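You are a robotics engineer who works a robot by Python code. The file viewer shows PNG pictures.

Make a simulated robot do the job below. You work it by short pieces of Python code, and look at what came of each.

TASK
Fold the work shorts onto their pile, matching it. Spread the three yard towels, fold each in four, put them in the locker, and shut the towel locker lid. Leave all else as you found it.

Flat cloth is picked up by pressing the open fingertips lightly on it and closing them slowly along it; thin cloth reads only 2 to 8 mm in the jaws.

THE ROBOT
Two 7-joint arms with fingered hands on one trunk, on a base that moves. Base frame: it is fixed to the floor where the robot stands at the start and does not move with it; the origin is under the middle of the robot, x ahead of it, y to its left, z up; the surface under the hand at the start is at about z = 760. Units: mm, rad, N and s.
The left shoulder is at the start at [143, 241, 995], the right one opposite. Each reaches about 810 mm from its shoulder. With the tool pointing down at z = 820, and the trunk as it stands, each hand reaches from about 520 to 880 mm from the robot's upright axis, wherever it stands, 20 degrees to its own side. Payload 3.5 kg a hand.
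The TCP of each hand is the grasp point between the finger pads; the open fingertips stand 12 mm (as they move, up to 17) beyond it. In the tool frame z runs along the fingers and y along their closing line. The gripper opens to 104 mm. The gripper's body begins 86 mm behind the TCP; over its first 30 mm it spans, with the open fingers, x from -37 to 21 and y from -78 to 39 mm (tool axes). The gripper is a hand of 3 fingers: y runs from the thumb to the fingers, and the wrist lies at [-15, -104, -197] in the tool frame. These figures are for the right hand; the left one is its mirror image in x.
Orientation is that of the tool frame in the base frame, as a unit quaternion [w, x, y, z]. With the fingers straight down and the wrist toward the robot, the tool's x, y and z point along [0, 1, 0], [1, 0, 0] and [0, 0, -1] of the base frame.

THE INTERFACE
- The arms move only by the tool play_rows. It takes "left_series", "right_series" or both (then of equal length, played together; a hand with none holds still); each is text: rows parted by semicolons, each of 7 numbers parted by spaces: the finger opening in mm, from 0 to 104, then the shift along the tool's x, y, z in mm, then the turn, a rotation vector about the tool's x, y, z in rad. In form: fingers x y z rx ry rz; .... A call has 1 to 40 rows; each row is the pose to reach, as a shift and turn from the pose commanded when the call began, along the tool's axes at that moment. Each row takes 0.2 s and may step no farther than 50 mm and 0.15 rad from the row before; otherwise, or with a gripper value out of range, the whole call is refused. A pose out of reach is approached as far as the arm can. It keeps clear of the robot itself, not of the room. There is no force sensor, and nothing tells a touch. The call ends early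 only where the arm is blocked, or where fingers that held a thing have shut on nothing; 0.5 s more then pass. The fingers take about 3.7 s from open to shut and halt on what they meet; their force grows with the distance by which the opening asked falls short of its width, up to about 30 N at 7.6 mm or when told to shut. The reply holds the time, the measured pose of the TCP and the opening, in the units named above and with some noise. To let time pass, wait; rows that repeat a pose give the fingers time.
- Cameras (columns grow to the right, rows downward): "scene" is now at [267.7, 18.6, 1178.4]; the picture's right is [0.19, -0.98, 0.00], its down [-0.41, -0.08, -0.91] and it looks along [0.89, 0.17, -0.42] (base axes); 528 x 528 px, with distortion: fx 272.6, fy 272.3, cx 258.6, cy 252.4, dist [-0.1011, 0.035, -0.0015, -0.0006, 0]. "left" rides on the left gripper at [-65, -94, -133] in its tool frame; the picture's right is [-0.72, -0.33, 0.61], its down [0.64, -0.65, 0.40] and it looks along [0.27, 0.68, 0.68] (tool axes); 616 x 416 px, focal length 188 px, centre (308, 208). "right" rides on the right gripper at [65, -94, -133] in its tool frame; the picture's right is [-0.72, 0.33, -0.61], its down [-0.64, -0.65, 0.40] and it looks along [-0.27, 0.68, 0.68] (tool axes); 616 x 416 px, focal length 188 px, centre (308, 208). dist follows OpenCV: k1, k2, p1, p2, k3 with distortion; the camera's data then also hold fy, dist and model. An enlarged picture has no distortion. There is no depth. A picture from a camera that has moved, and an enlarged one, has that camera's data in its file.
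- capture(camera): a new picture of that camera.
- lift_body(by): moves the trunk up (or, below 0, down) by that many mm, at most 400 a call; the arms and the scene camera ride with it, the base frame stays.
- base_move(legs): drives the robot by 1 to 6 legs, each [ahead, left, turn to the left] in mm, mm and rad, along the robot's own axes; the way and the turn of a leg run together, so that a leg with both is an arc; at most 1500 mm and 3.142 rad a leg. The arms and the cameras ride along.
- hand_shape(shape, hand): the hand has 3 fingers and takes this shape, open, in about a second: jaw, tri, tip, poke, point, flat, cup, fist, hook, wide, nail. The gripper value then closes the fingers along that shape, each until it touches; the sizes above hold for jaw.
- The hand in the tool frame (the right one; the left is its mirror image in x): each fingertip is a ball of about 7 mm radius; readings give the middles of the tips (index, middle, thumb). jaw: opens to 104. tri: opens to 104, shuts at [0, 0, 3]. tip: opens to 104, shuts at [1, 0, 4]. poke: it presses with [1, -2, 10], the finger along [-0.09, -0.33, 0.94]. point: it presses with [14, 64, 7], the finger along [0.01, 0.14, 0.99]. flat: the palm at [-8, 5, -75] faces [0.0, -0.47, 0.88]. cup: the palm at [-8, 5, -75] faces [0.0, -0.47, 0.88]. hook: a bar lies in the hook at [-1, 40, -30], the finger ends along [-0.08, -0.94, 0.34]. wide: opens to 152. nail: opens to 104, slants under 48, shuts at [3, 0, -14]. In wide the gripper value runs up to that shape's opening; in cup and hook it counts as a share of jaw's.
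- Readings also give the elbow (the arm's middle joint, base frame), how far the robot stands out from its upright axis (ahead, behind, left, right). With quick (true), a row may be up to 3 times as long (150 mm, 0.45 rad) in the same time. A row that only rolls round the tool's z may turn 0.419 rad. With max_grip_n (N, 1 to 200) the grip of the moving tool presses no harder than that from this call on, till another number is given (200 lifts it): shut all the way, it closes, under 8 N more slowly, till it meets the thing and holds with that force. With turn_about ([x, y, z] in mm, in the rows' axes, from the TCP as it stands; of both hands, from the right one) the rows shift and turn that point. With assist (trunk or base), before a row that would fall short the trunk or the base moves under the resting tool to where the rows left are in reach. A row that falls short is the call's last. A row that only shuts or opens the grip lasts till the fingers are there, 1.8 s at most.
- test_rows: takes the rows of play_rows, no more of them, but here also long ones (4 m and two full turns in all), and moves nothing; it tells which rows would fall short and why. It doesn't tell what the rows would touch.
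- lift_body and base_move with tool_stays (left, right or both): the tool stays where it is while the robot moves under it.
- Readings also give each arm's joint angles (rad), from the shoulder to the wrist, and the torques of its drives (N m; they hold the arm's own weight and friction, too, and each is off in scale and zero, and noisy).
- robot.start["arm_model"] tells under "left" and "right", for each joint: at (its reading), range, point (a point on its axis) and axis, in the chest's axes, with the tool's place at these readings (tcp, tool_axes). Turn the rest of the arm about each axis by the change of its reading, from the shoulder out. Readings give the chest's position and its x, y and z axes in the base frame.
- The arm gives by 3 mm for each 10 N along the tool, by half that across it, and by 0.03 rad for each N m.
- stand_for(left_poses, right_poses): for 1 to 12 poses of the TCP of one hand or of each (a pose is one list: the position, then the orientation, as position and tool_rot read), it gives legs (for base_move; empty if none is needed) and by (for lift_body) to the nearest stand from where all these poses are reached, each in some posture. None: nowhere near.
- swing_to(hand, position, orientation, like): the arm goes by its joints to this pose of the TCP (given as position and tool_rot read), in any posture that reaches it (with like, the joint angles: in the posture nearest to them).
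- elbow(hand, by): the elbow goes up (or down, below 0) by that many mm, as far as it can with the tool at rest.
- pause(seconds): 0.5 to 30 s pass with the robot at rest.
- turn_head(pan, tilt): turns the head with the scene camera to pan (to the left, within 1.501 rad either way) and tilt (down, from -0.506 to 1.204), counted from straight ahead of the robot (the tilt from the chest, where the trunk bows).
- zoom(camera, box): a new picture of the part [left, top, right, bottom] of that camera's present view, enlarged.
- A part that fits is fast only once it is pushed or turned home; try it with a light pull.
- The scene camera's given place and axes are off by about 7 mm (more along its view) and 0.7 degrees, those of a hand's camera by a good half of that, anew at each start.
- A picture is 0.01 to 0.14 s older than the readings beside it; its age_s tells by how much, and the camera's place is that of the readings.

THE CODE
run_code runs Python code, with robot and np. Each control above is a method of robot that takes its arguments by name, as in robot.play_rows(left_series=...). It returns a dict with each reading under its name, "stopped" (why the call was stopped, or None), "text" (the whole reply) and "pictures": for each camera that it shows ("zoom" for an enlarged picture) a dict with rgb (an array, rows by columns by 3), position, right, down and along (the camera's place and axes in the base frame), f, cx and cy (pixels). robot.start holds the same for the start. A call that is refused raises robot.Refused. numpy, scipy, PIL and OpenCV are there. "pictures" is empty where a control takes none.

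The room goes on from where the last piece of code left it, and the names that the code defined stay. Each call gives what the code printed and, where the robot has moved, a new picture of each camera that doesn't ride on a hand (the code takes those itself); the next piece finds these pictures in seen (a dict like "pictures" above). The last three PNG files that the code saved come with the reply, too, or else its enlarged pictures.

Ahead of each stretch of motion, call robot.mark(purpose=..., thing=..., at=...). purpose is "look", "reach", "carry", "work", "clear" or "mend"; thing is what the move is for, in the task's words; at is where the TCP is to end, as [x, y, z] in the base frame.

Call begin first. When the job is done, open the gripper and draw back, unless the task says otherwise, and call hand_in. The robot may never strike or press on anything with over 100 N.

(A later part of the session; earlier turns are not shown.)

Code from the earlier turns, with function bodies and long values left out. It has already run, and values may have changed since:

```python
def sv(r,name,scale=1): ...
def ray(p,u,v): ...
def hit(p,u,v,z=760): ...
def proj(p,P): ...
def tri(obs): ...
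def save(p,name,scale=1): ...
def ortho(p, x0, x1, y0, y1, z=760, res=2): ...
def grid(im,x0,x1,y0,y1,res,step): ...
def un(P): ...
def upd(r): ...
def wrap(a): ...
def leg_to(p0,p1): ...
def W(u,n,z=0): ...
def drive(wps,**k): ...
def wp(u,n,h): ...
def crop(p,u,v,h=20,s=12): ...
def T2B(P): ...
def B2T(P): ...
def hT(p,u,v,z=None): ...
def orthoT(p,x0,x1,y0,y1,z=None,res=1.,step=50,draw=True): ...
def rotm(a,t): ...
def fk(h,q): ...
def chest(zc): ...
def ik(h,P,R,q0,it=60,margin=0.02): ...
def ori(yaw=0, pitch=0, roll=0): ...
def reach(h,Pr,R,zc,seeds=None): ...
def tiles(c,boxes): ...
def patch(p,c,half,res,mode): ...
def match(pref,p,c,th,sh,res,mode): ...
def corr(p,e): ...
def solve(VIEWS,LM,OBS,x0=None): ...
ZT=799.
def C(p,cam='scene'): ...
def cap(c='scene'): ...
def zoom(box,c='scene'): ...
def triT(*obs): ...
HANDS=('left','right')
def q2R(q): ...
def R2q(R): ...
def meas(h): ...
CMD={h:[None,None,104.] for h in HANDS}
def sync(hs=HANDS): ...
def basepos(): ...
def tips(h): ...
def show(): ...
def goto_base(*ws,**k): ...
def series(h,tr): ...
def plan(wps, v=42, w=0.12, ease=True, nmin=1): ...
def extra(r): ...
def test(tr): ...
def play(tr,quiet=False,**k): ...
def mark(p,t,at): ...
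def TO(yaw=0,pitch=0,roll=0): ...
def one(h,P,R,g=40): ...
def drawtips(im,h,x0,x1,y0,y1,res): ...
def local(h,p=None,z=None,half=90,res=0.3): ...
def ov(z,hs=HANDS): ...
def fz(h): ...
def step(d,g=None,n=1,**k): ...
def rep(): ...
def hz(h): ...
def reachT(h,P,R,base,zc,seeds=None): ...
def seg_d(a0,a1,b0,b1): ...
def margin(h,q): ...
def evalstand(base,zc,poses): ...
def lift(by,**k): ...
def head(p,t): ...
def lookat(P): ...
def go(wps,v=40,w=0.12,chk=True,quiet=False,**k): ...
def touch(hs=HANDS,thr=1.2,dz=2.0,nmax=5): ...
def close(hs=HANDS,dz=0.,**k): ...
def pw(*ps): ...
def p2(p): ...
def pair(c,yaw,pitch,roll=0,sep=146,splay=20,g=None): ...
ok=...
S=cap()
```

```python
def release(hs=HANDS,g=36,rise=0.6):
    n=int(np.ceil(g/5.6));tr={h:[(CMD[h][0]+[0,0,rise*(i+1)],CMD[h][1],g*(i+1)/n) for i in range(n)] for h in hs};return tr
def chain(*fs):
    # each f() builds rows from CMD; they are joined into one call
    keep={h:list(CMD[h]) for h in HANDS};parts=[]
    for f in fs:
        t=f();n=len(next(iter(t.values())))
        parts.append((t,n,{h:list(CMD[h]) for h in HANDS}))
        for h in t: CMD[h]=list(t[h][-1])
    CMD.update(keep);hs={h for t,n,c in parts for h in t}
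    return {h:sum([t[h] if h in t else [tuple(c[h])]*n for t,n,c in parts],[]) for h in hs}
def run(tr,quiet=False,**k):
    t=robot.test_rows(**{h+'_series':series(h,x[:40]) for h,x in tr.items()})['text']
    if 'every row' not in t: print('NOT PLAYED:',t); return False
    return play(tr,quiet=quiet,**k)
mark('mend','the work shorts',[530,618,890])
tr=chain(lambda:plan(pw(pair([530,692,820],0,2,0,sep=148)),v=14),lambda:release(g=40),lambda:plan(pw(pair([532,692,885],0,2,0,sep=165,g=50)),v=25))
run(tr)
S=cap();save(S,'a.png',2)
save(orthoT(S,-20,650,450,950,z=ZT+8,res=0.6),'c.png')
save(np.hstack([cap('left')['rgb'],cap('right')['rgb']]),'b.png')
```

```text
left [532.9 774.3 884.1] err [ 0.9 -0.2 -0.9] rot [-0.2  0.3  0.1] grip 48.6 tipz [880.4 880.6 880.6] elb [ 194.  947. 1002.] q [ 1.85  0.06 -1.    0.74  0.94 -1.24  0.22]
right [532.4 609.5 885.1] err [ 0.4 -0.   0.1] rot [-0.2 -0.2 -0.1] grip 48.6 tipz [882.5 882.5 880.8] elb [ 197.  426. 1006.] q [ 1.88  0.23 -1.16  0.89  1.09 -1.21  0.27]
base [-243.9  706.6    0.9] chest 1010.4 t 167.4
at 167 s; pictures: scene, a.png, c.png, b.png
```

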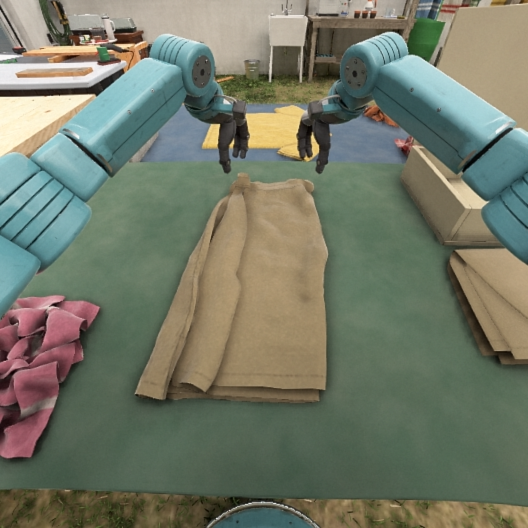

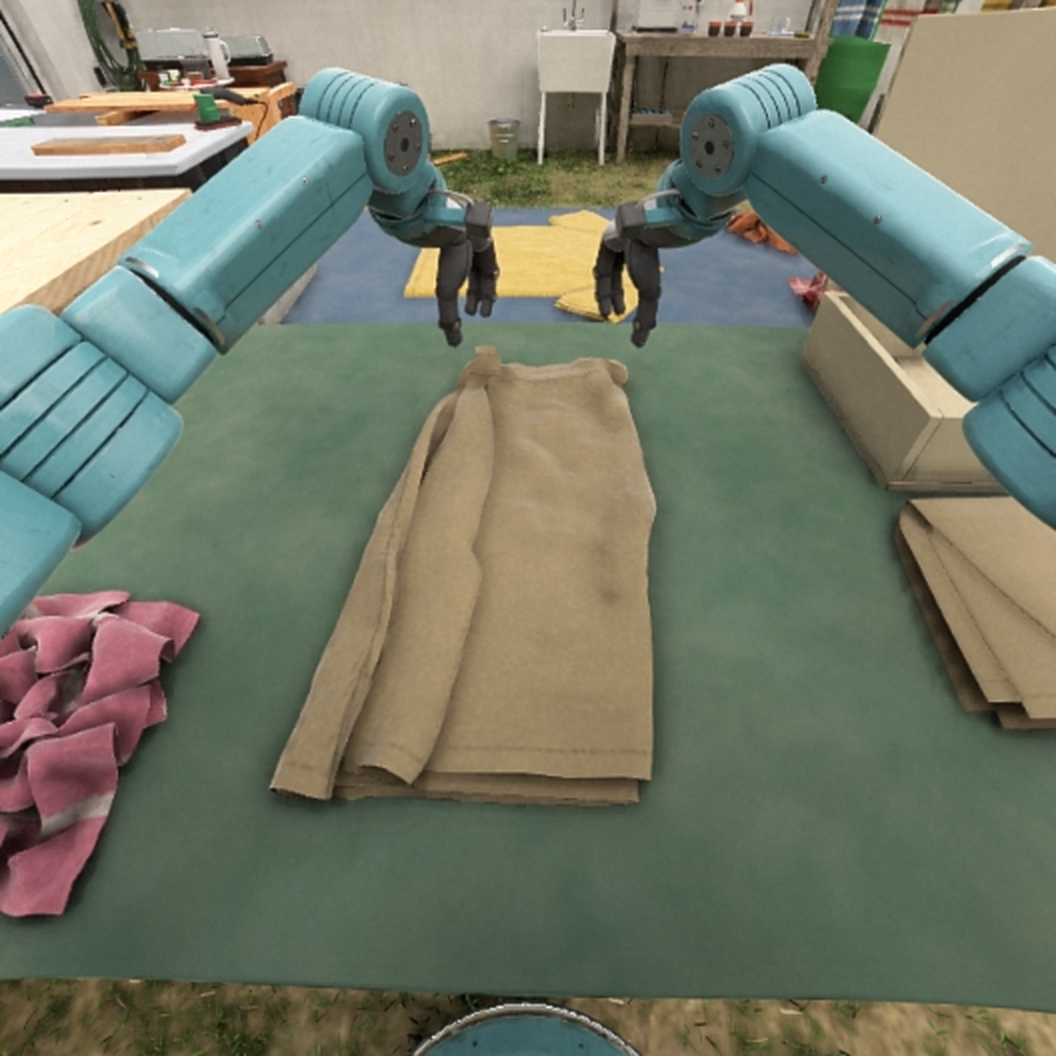

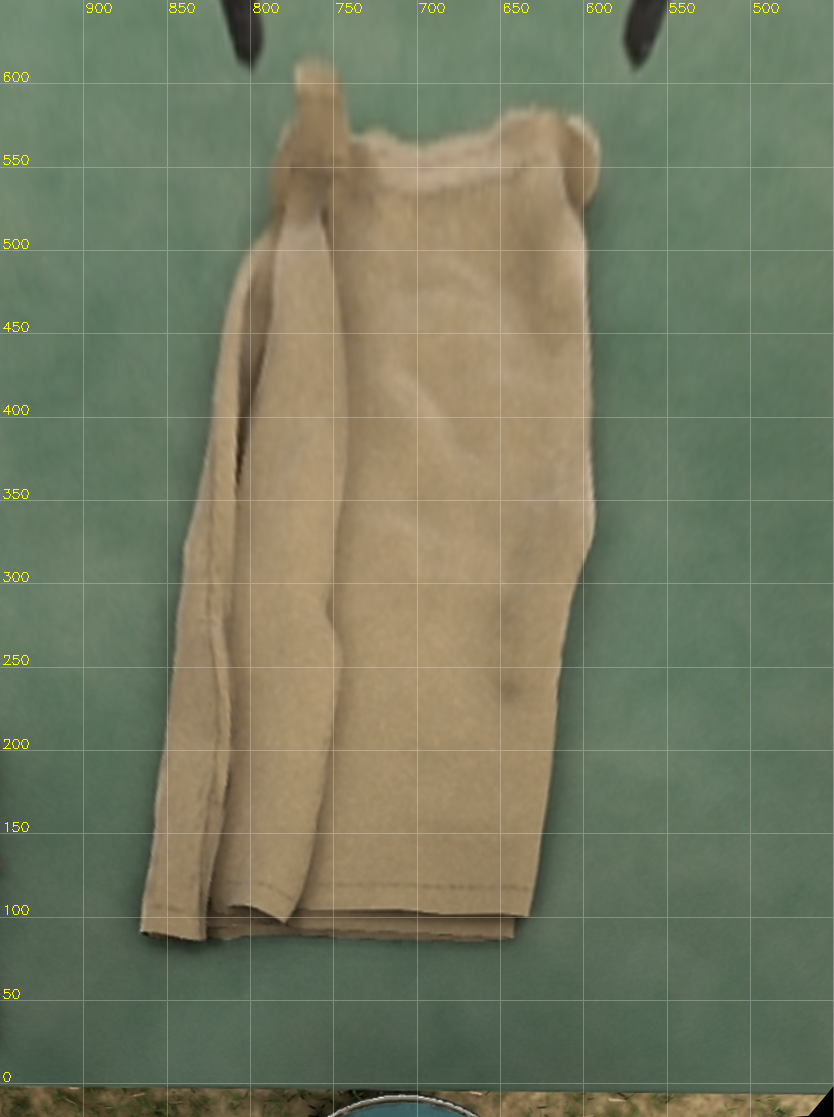

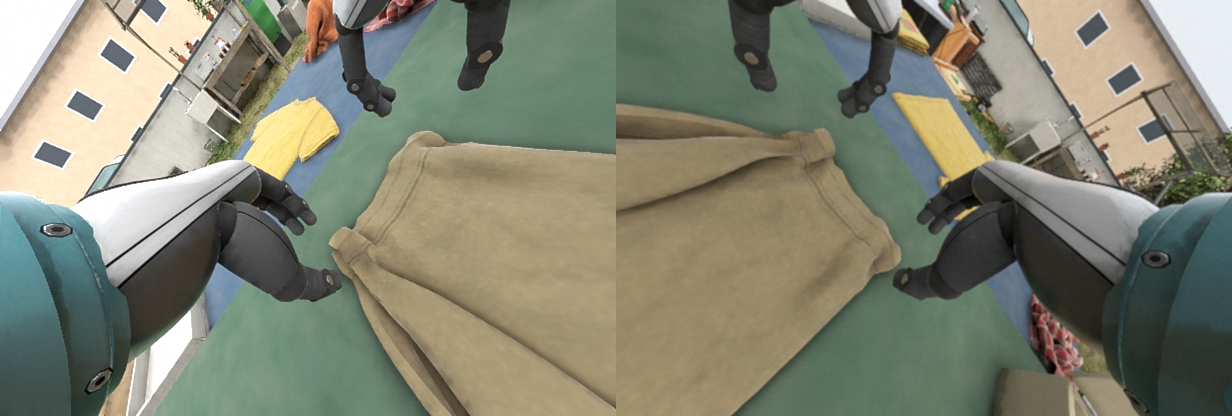

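```python
mark('mend','the work shorts',[230,925,815])
lift(120)
tr=chain(lambda:plan({'left':[([300,830,900],TO(-5,0),90),([232,837,840],TO(-5,0),104)],'right':[([320,640,900],TO(15,0),80),([262,655,840],TO(15,0),90)]},v=36),
         lambda:plan({'left':[([232,837,814.5],)],'right':[([262,655,813.5],)]},v=10))
if run(tr):
    head(0.1,0.95)
    print(tips('left'),tips('right'))
    S=cap();save(S,'a.png',2)
    save(np.hstack([cap('left')['rgb'],cap('right')['rgb']]),'b.png')
```

```text
left [231.6 835.5 816.5] err [-0.4 -1.5  2. ] rot [-0.2 -0.   0. ] grip 99.3 tipz [813.3 811.6 815.9] elb [  18. 1106.  938.] q [ 0.89  0.63 -1.    2.18  0.39 -1.59  1.04]
right [261.4 654.4 816.3] err [-0.6 -0.6  2.8] rot [ 0.1 -0.3  0.1] grip 91.2 tipz [813.  812.  812.7] elb [ 59. 366. 934.] q [ 0.98  0.43 -1.05  1.98  0.4  -1.53  0.91]
base [-243.9  706.6    0.9] chest 1130.4 t 173.4
[[289.624 823.841 813.387]
 [291.867 841.507 811.719]
 [171.518 840.462 816.039]] [[309.901 673.701 813.013]
 [313.852 657.884 813.003]
 [210.386 640.985 812.685]]
at 174 s; pictures: scene, a.png, b.png
```

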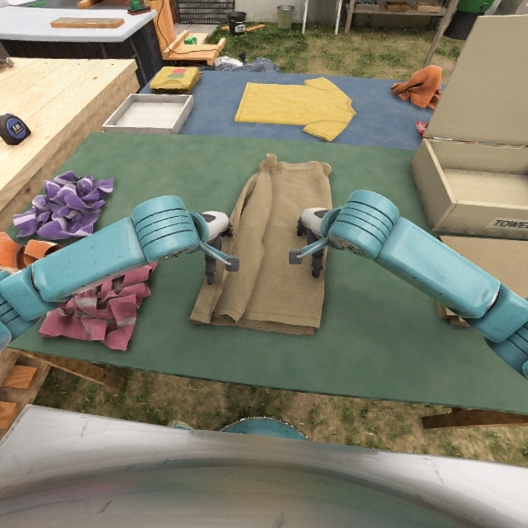

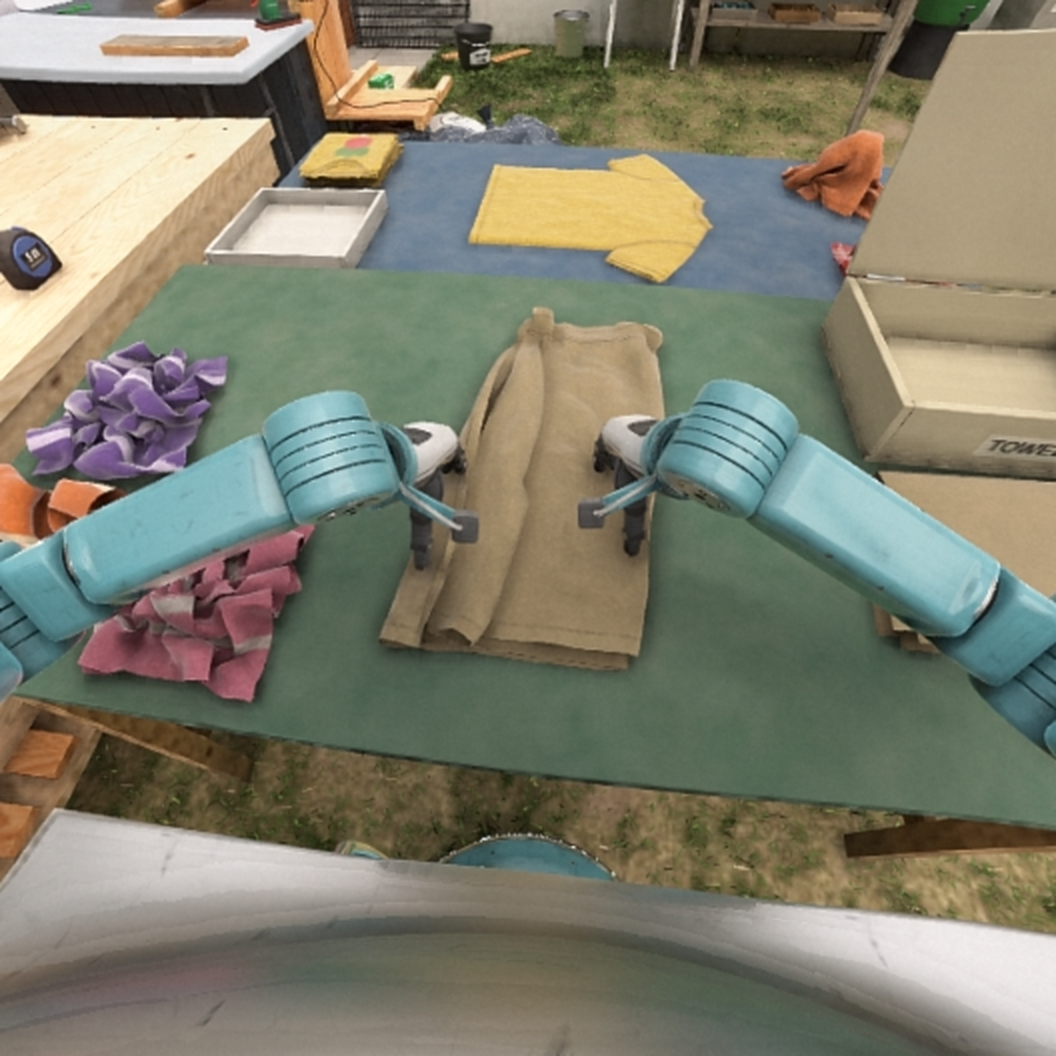

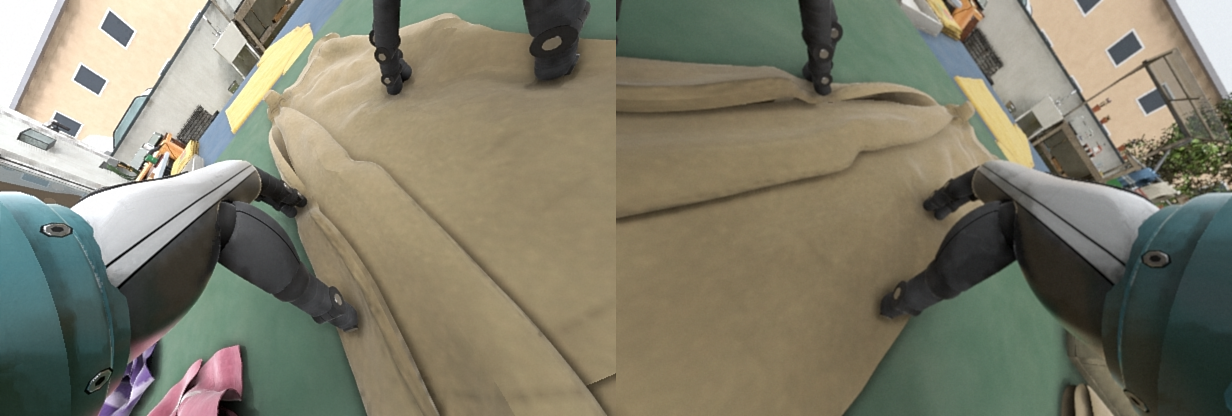

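```python
mark('mend','the work shorts',[232,922,814])
tr=chain(lambda:plan({'left':[([232,875,815],),([232,922,813.5],)]},v=11),lambda:plan({'left':[([232,900,860],),([240,800,875],TO(-8,0))]},v=30))
run(tr)
S=cap();save(zoom([130,130,390,390]),'a.png',2)
save(np.hstack([cap('left')['rgb'],cap('right')['rgb']]),'b.png')
save(orthoT(S,-20,650,450,950,z=ZT+8,res=0.6),'c.png')
```

```text
left [239.8 798.4 877.2] err [-0.2 -1.6  2.2] rot [-0.1 -0.1  0.3] grip 99.3 tipz [874.1 872.4 876.6] elb [  63. 1073.  963.] q [ 1.08  0.5  -1.01  2.17  0.52 -1.74  1.04]
right [261.4 654.5 816.4] err [-0.6 -0.5  2.9] rot [ 0.1 -0.3  0.1] grip 90.9 tipz [813.1 812.5 812.8] elb [ 59. 366. 934.] q [ 0.97  0.43 -1.05  1.98  0.4  -1.53  0.91]
base [-243.9  706.6    0.9] chest 1130.8 t 178.2
at 178 s; pictures: scene, a.png, b.png, c.png
```

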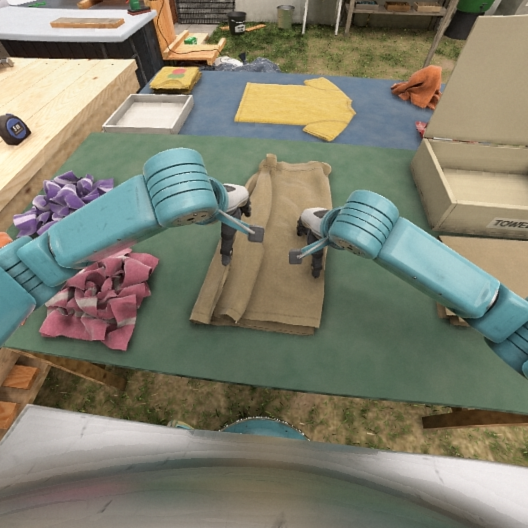

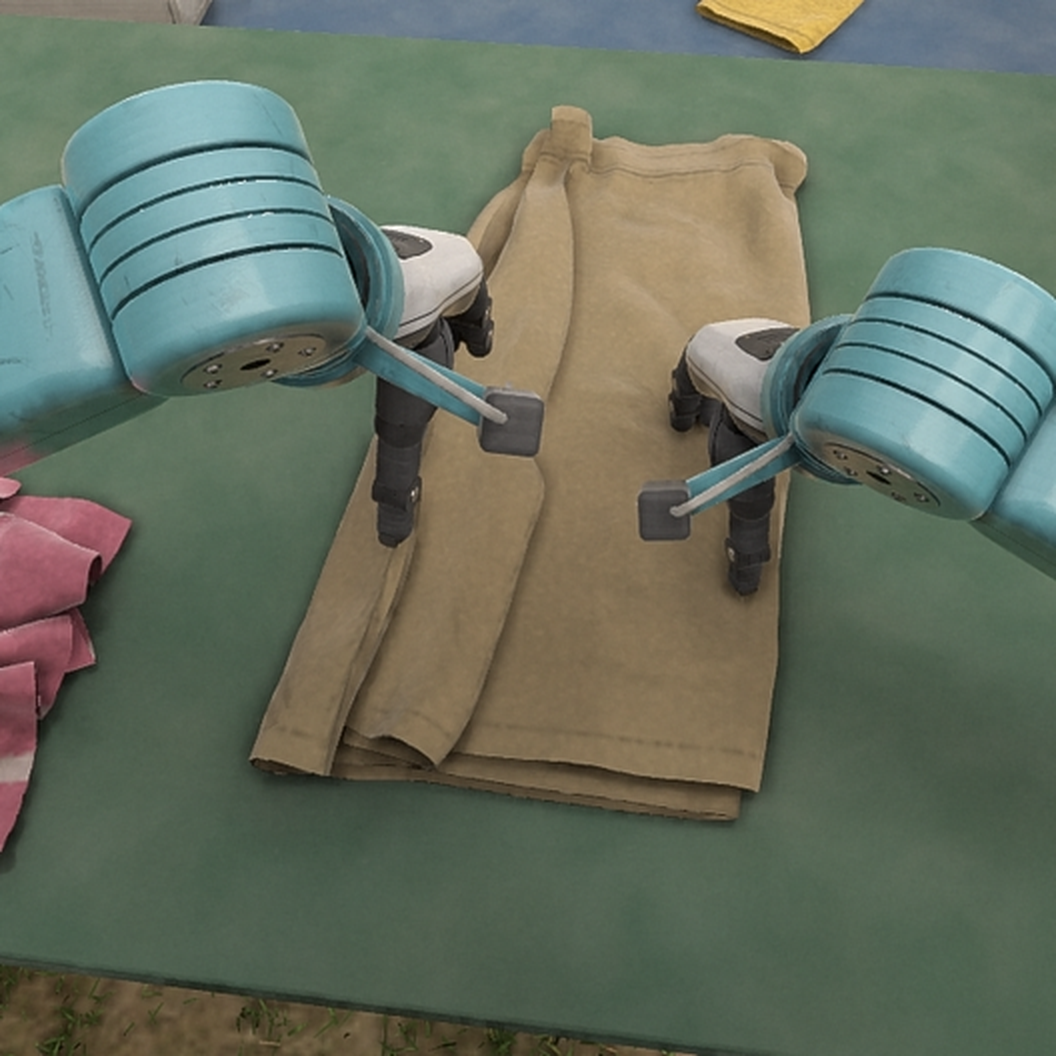

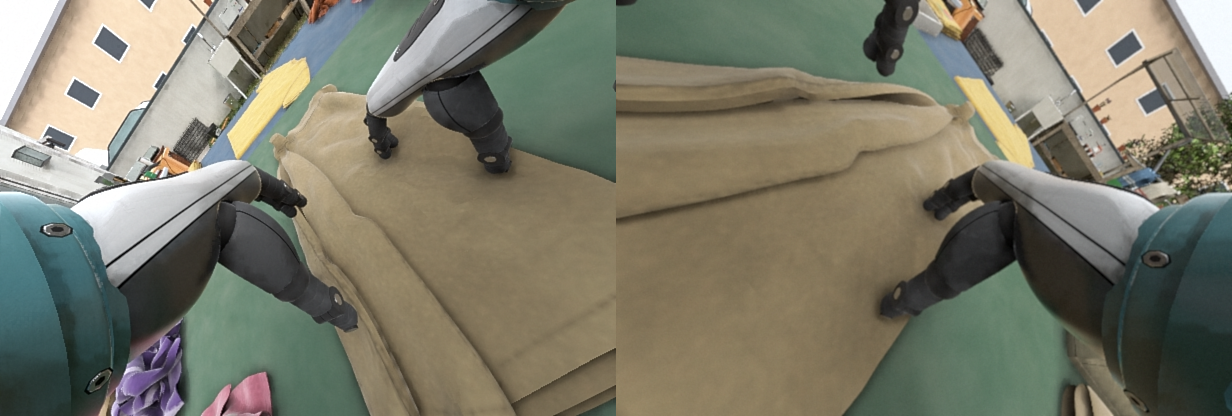

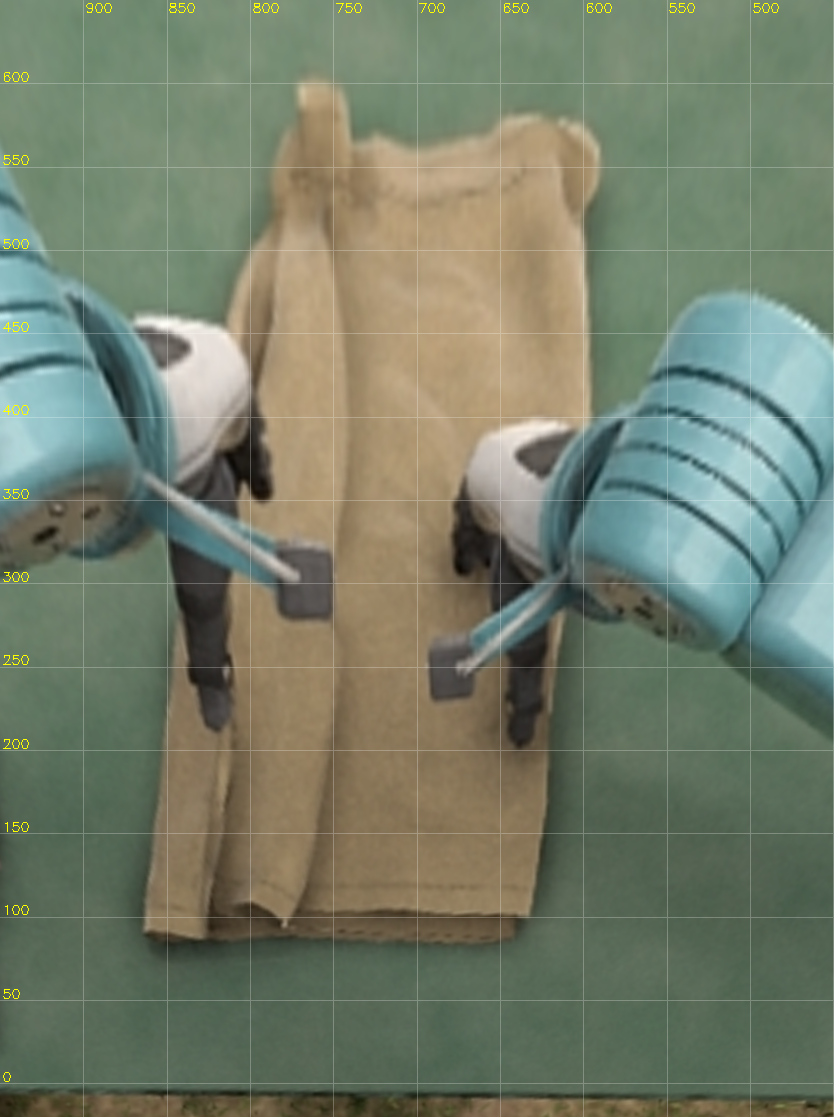

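```python
mark('mend','the work shorts',[262,728,813])
ok=go({'left':[([250,770,865],TO(-5,0),104),([262,728,836],TO(0,0),104)],'right':[([260,645,845],TO(35,0),60),([255,634,836],TO(70,0),14)]},v=20,w=0.13)
if ok:
    sync()
    go({'left':[([262,728,814],TO(0,0))],'right':[([255,634,812.5],TO(70,0))]},v=9,quiet=True);rep()
    print(tips('left'),tips('right'))
    save(np.hstack([cap('left')['rgb'],cap('right')['rgb']]),'b.png')
```

```text
left [261.2 727.  838.3] err [-0.8 -1.   2.3] rot [-0.2 -0.1  0.1] grip 99.3 tipz [835.1 833.4 837.7] elb [ 79. 996. 945.] q [ 1.07  0.24 -1.13  1.89  0.32 -1.76  1.18]
right [254.3 633.4 838.3] err [-0.7 -0.6  2.3] rot [ 0.2 -0.3  0.1] grip 16.5 tipz [835.5 835.4 837.4] elb [ 63. 314. 978.] q [ 1.1   0.62 -0.99  1.83  1.22 -1.19 -0.23]
base [-243.9  706.6    0.9] chest 1130.8 t 180.7
l cmd 814.0 z 815.2 err [-0.2 -0.4  1.2] g 99.3 tq [9.3 1.8 0.2] | r cmd 812.5 z 815.2 err [0.  0.  2.7] g 15.0 tq [8.2 2.5 0.2]
[[320.7   721.01  812.09 ]
 [321.37  738.806 810.43 ]
 [201.58  727.092 814.531]] [[254.296 648.137 810.78 ]
 [269.889 643.62  812.209]
 [250.464 619.837 811.612]]
at 182 s; pictures: scene, b.png
```

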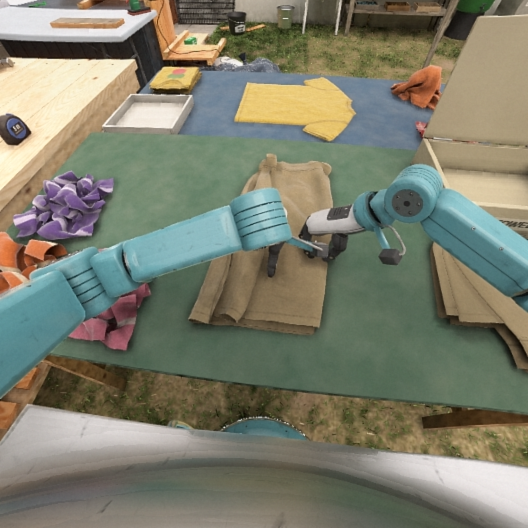

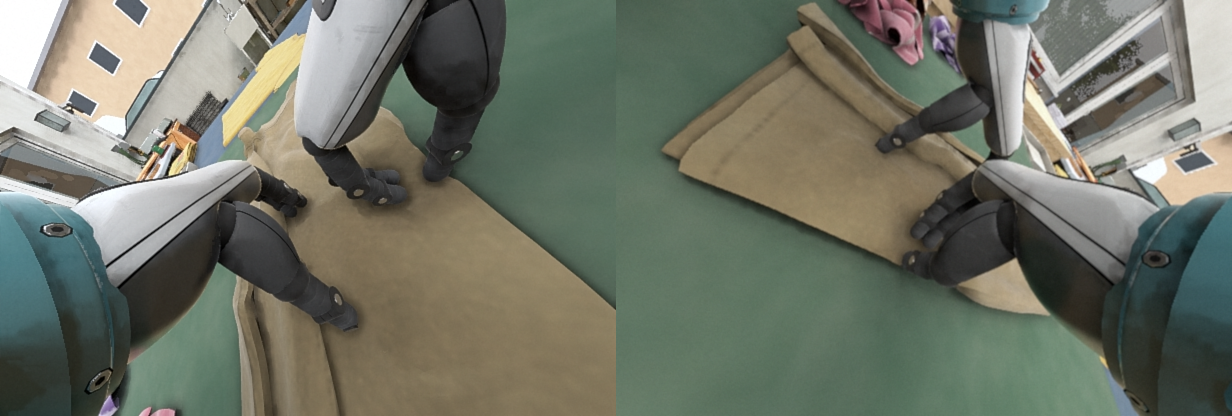

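```python
mark('mend','the work shorts',[262,925,813])
tr=plan({'left':[([262,745,814],TO(0,1.5)),([262,830,815],),([262,925,813.5],)]},v=13)
run(tr)
S=cap();save(zoom([100,130,360,390]),'a.png',2)
save(np.hstack([cap('left')['rgb'],cap('right')['rgb']]),'b.png')
```

```text
left [262.6 925.4 813.3] err [ 0.6  0.4 -0.2] rot [-0.1 -0.1  0.1] grip 97.8 tipz [811.6 810.  811.2] elb [ -10. 1166.  979.] q [ 0.91  0.88 -0.98  2.12  0.5  -1.37  1.05]
right [255.3 634.6 815. ] err [0.3 0.6 2.5] rot [-0.1 -0.1 -0. ] grip 14.4 tipz [812.2 811.2 812.6] elb [ 59. 317. 969.] q [ 1.06  0.61 -1.01  1.79  1.19 -1.15 -0.26]
base [-243.9  706.6    0.9] chest 1131.2 t 186.3
at 187 s; pictures: scene, a.png, b.png
```

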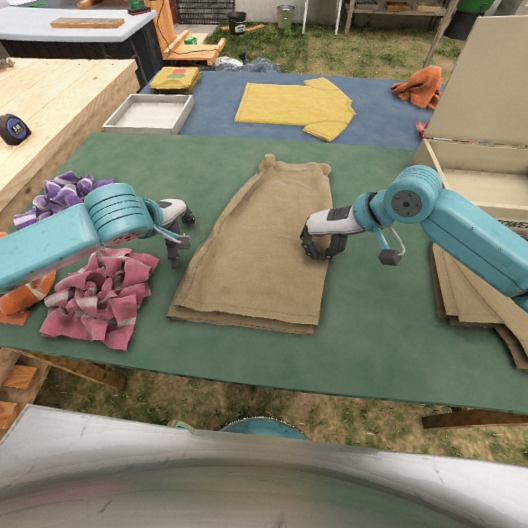

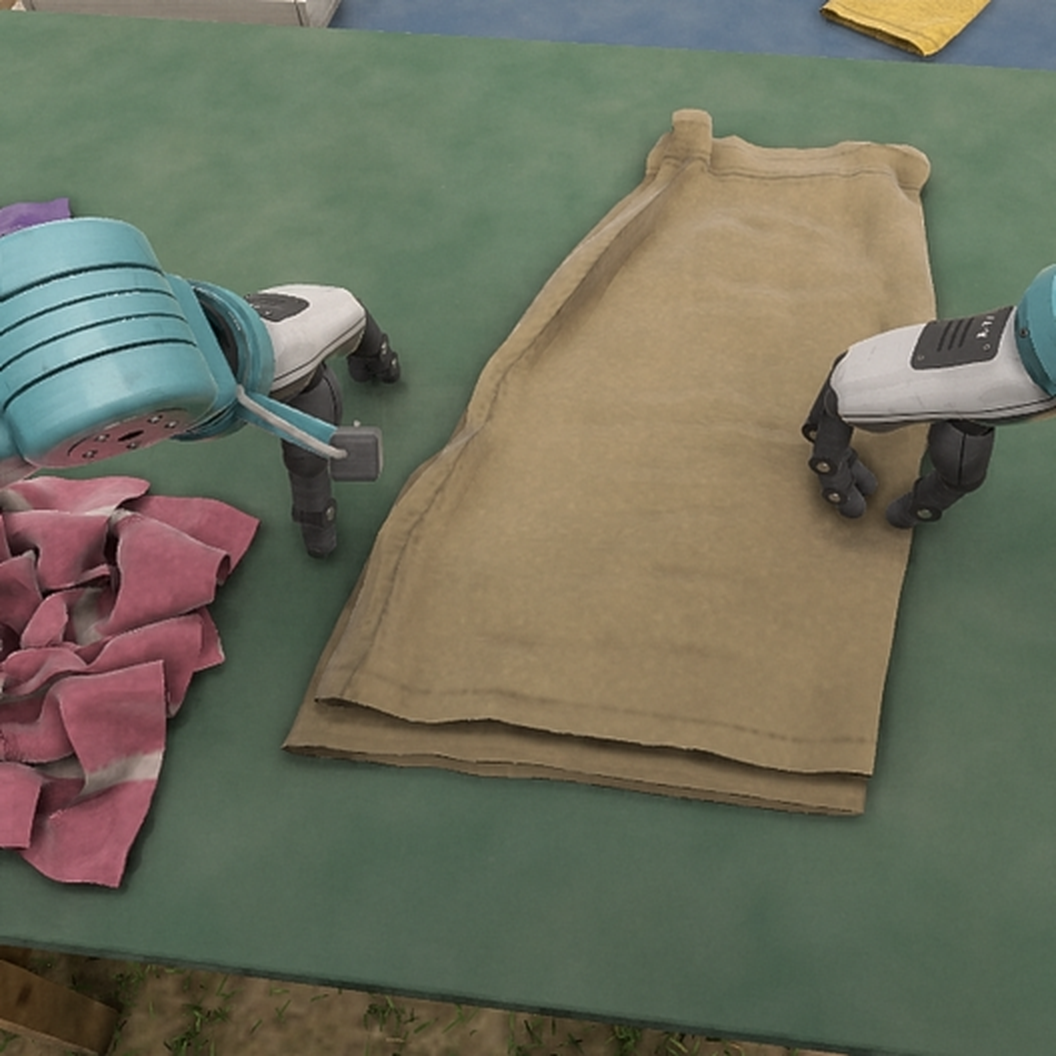

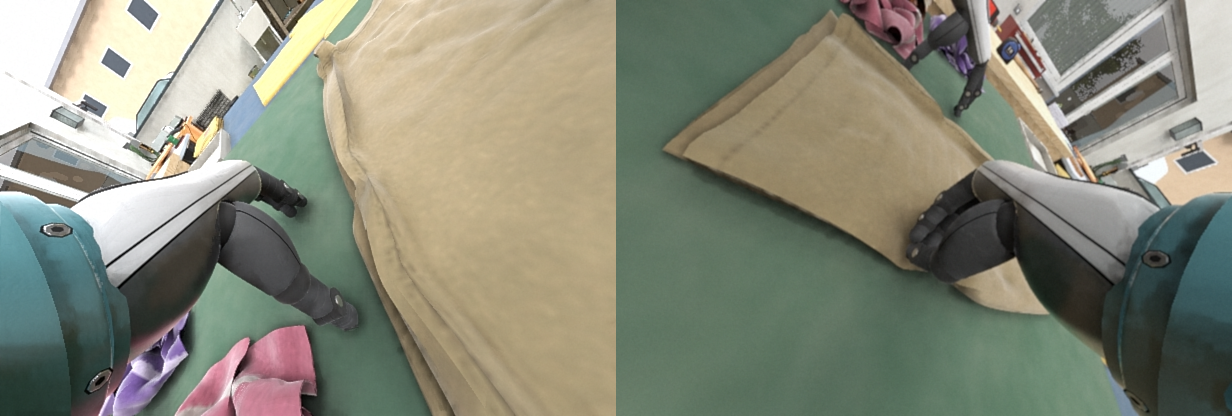

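```python
mark('mend','the work shorts',[495,722,845])
ok=go({'left':[([290,900,865],TO(0,1),104),([430,770,880],),([492,720,848],TO(0,1.5),100)],'right':[([265,634,850],TO(65,0),14),([350,628,860],TO(58,0)),([405,626,838],TO(50,0),14)]},v=36)
sync()
S=cap();save(zoom([220,120,350,250]),'a.png',2)
save(np.hstack([hz('left')['rgb'],zoom([150,30,400,200],'right')['rgb']]),'b.png',1.2)
save(local('left',z=ZT+10,half=120),'c.png')
```

```text
NOT PLAYED: left hand would fall short: row 12 (row 12: the arm is stretched; short by 4.0 mm and 0.0 rad; the last pose is in reach with the trunk moved by -150.0 mm; with assist the robot looks for a place from which the rows are in reach)
left fingertips at the last pose, as now bent (base frame): [[1257.0, -83.0, 847.0], [1273.0, -90.0, 846.0], [1314.0, 22.0, 846.0]]
right fingertips at the last pose, as now bent (base frame): [[1250.0, 83.0, 835.0], [1235.0, 75.0, 834.0], [1238.0, 95.0, 837.0]]
at 188 s; pictures: scene, a.png, b.png, c.png
```

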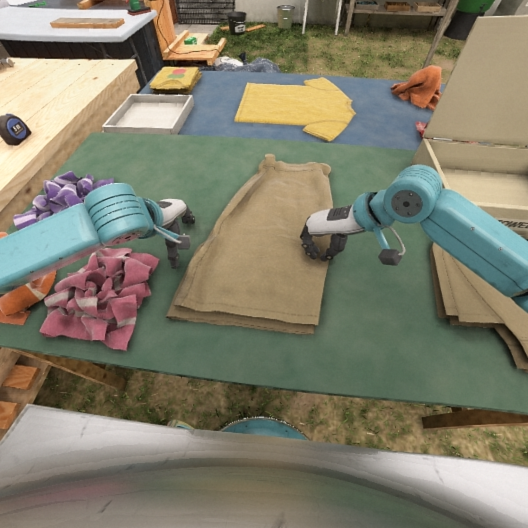

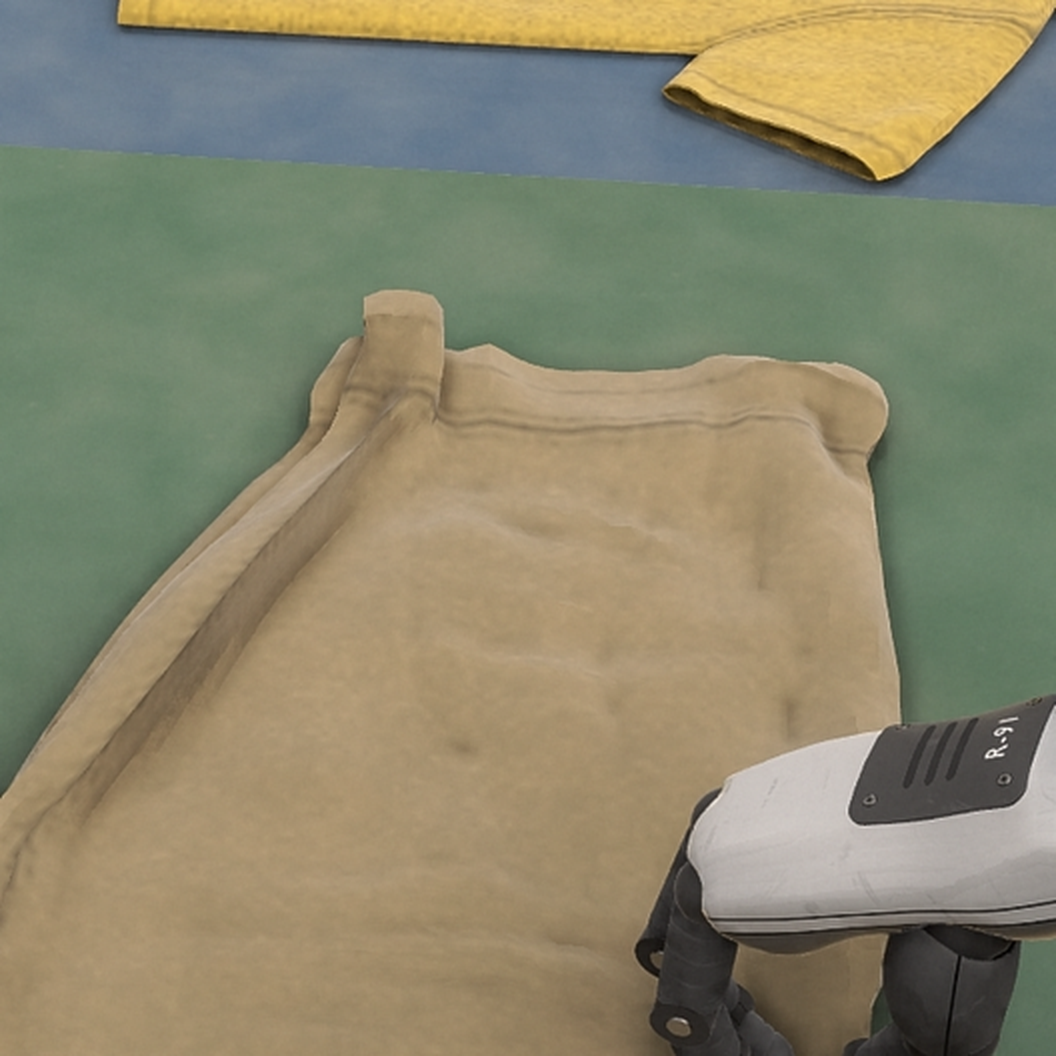

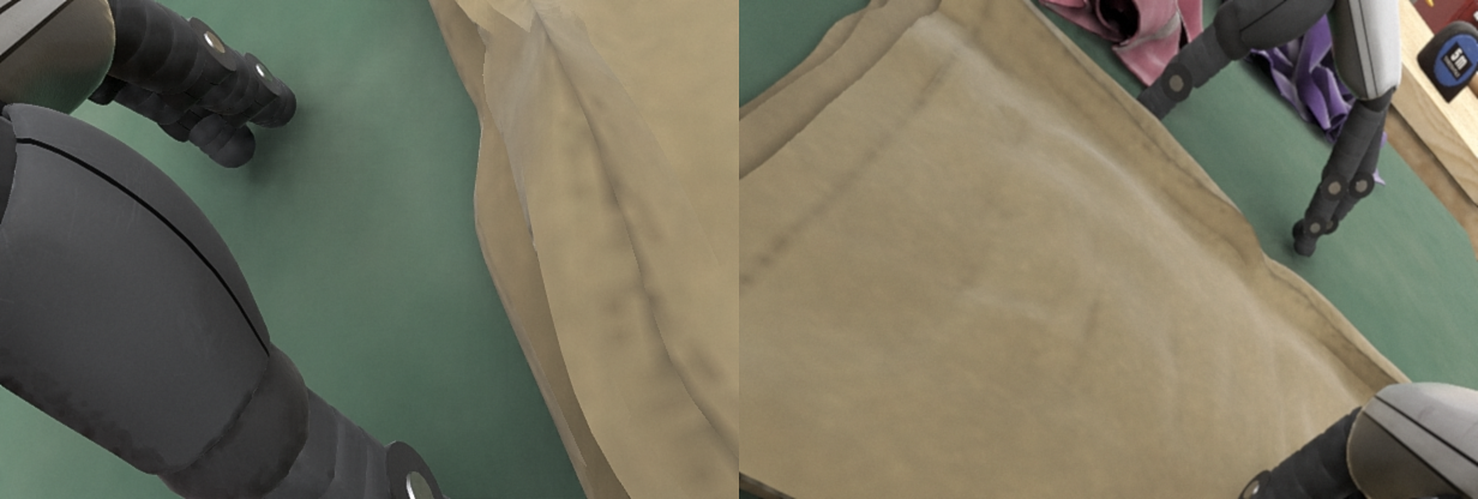

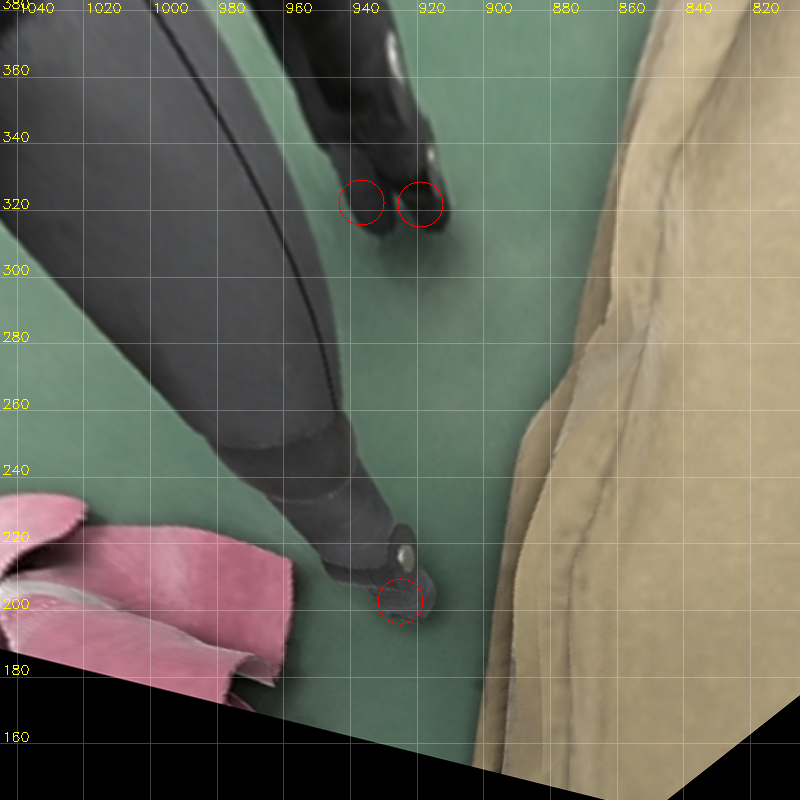

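```python
mark('mend','the work shorts',[492,720,845])
ok=go({'left':[([290,900,870],TO(0,1),104),([470,745,965],TO(0,1.5),100)],'right':[([270,634,865],TO(65,0),14),([410,622,955],TO(50,0),14)]},v=40,quiet=True)
if ok:
    lift(-105)
    ok=go({'left':[([490,718,846],TO(0,1.5),100)],'right':[([410,622,838],TO(50,0),14)]},v=20)
    sync()
    head(0,0.75)
    save(np.hstack([zoom([220,130,440,280],'left')['rgb'],zoom([150,30,400,200],'right')['rgb']]),'b.png',1.2)
    save(local('left',z=ZT+10,half=120),'c.png')
```

```text
left [490.  717.9 844. ] err [ 0.  -0.1 -2. ] rot [ 0.2  0.2 -0. ] grip 99.9 tipz [841.1 841.4 840.5] elb [174. 898. 949.] q [ 1.58 -0.11 -0.78  0.95  0.34 -1.46  0.68]
right [410.5 622.2 835.6] err [ 0.5  0.2 -2.4] rot [-0.1  0.2  0. ] grip 13.5 tipz [831.8 831.2 832.5] elb [157. 387. 901.] q [ 1.4   0.34 -0.69  1.46  1.01 -1.49 -0.12]
base [-243.9  706.6    0.9] chest 1026.0 t 193.3
at 194 s; pictures: scene, b.png, c.png
```

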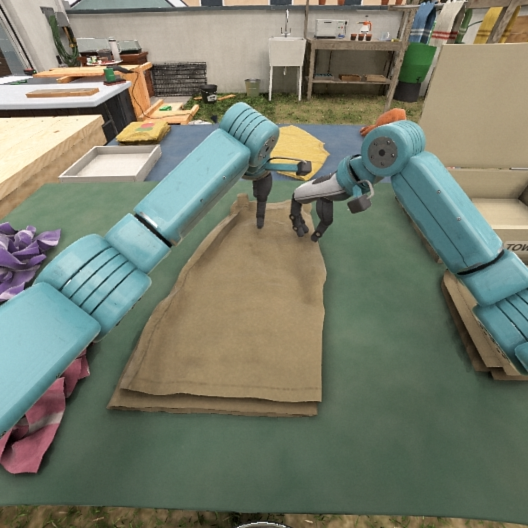

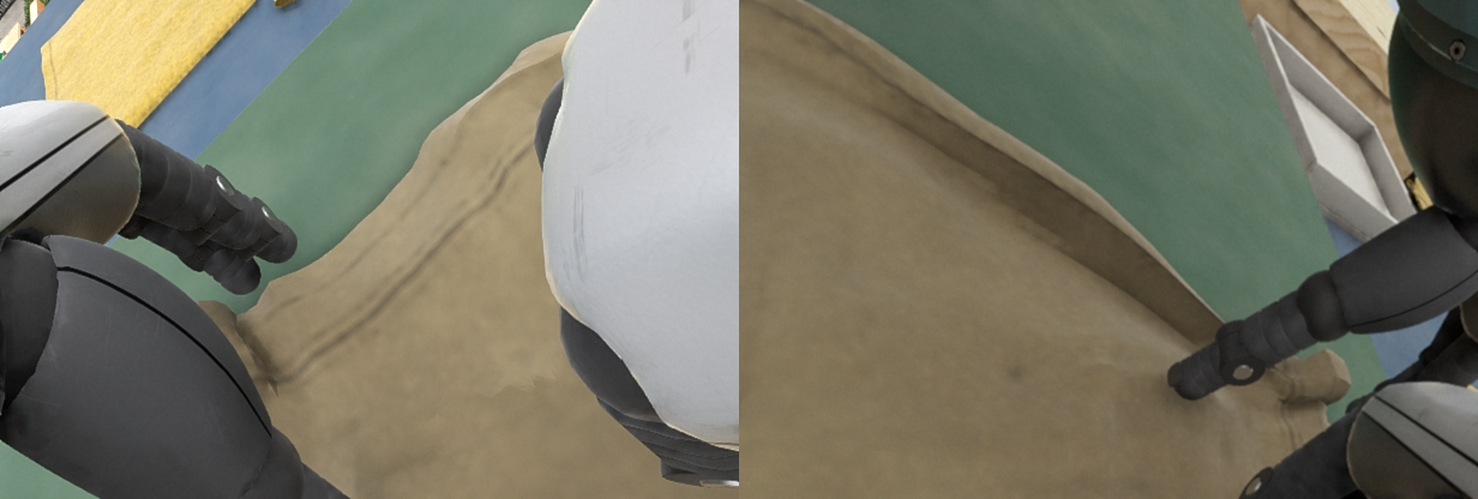

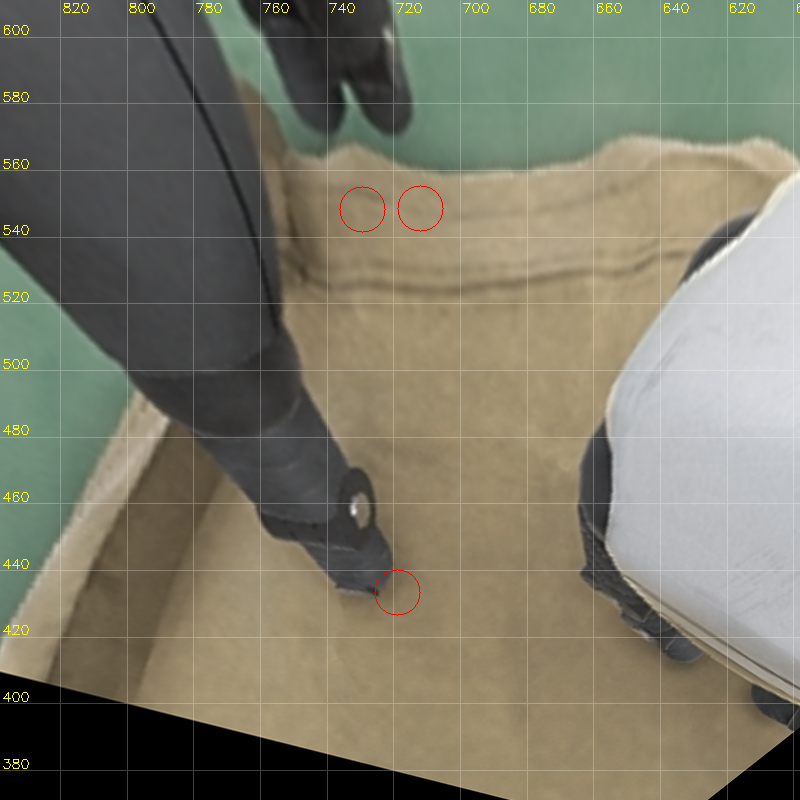

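```python
def elbow(h,by):
    r=upd(robot.elbow(hand=h,by=by));extra(r)
mark('mend','the work shorts',[482,860,813])
elbow('right',55);sync()
go({'left':[([484,718,814],TO(0,0.5))],'right':[([410,622,812.5],)]},v=10,quiet=True);rep()
tr=chain(lambda:plan({'left':[([484,770,814],),([478,858,813],)]},v=13))
run(tr)
S=cap();save(zoom([130,130,390,390]),'a.png',2)
save(np.hstack([cap('left')['rgb'],cap('right')['rgb']]),'b.png')
```

```text
l cmd 814.0 z 815.7 err [-0.2 -0.4  1.7] g 99.9 tq [12.6  1.8  0.2] | r cmd 812.5 z 815.1 err [0.5 0.8 2.6] g 14.1 tq [10.3  2.3 -0. ]
left [477.6 857.9 813.1] err [-0.4 -0.1  0.1] rot [ 0.1  0.1 -0. ] grip 94.2 tipz [810.4 810.2 810.9] elb [ 158. 1028.  918.] q [ 1.47  0.33 -0.87  1.32  0.59 -1.45  0.66]
right [410.2 623.  814.9] err [0.2 1.  2.4] rot [ 0.2 -0.3  0. ] grip 15.6 tipz [811.2 810.6 811.7] elb [157. 347. 943.] q [ 1.56  0.5  -1.08  1.47  1.25 -1.21 -0.02]
base [-243.9  706.6    0.9] chest 1026.1 t 200.2
at 200 s; pictures: scene, a.png, b.png
```

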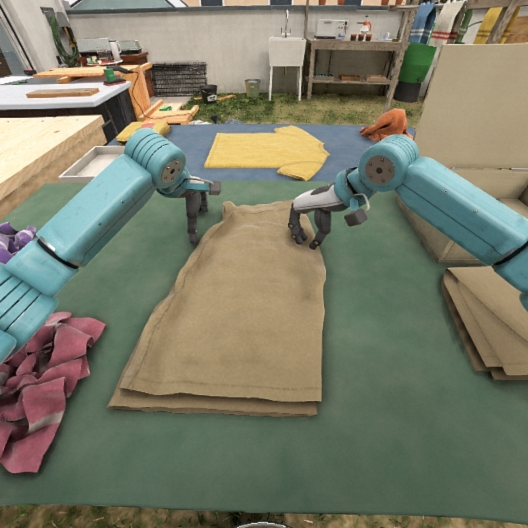

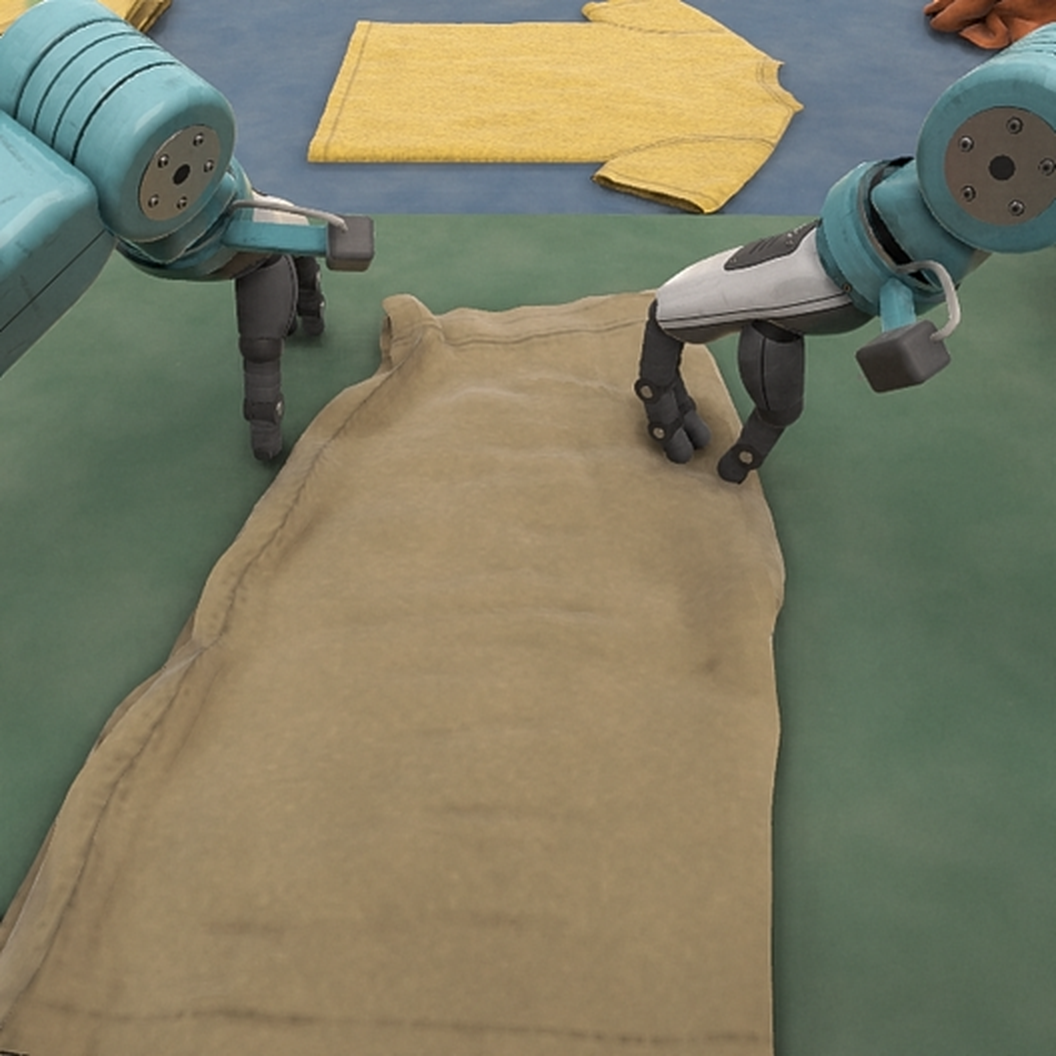

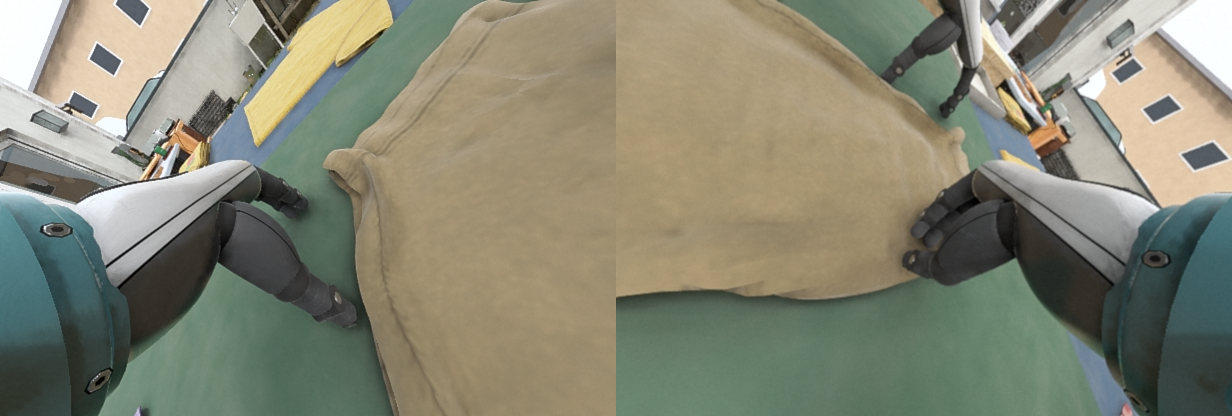

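```python
mark('reach','the work shorts',[543,615,815])
p=pair([542,692,842],0,-1.5,0,sep=152,splay=20,g=46)
ok=go({'left':[([490,845,865],TO(-5,0),85),p['left']],'right':[([430,620,860],TO(45,0),25),p['right']]},v=24)
sync()
S=cap();save(orthoT(S,-20,650,450,950,z=ZT+8,res=0.6),'c.png')
save(np.hstack([local('left',z=ZT+10),local('right',z=ZT+10)]),'a.png')
```

```text
NOT PLAYED: left hand would fall short: row 9 (row 9: the arm is stretched; short by 3.0 mm and 0.0 rad; the last pose is in reach with the trunk moved by -50.0 mm; with assist the robot looks for a place from which the rows are in reach)
left fingertips at the last pose, as now bent (base frame): [[1266.0, -133.0, 838.0], [1277.0, -145.0, 838.0], [1351.0, -58.0, 842.0]]
right fingertips at the last pose, as now bent (base frame): [[1178.0, -47.0, 838.0], [1161.0, -46.0, 837.0], [1175.0, -18.0, 839.0]]
at 200 s; pictures: scene, c.png, a.png
```

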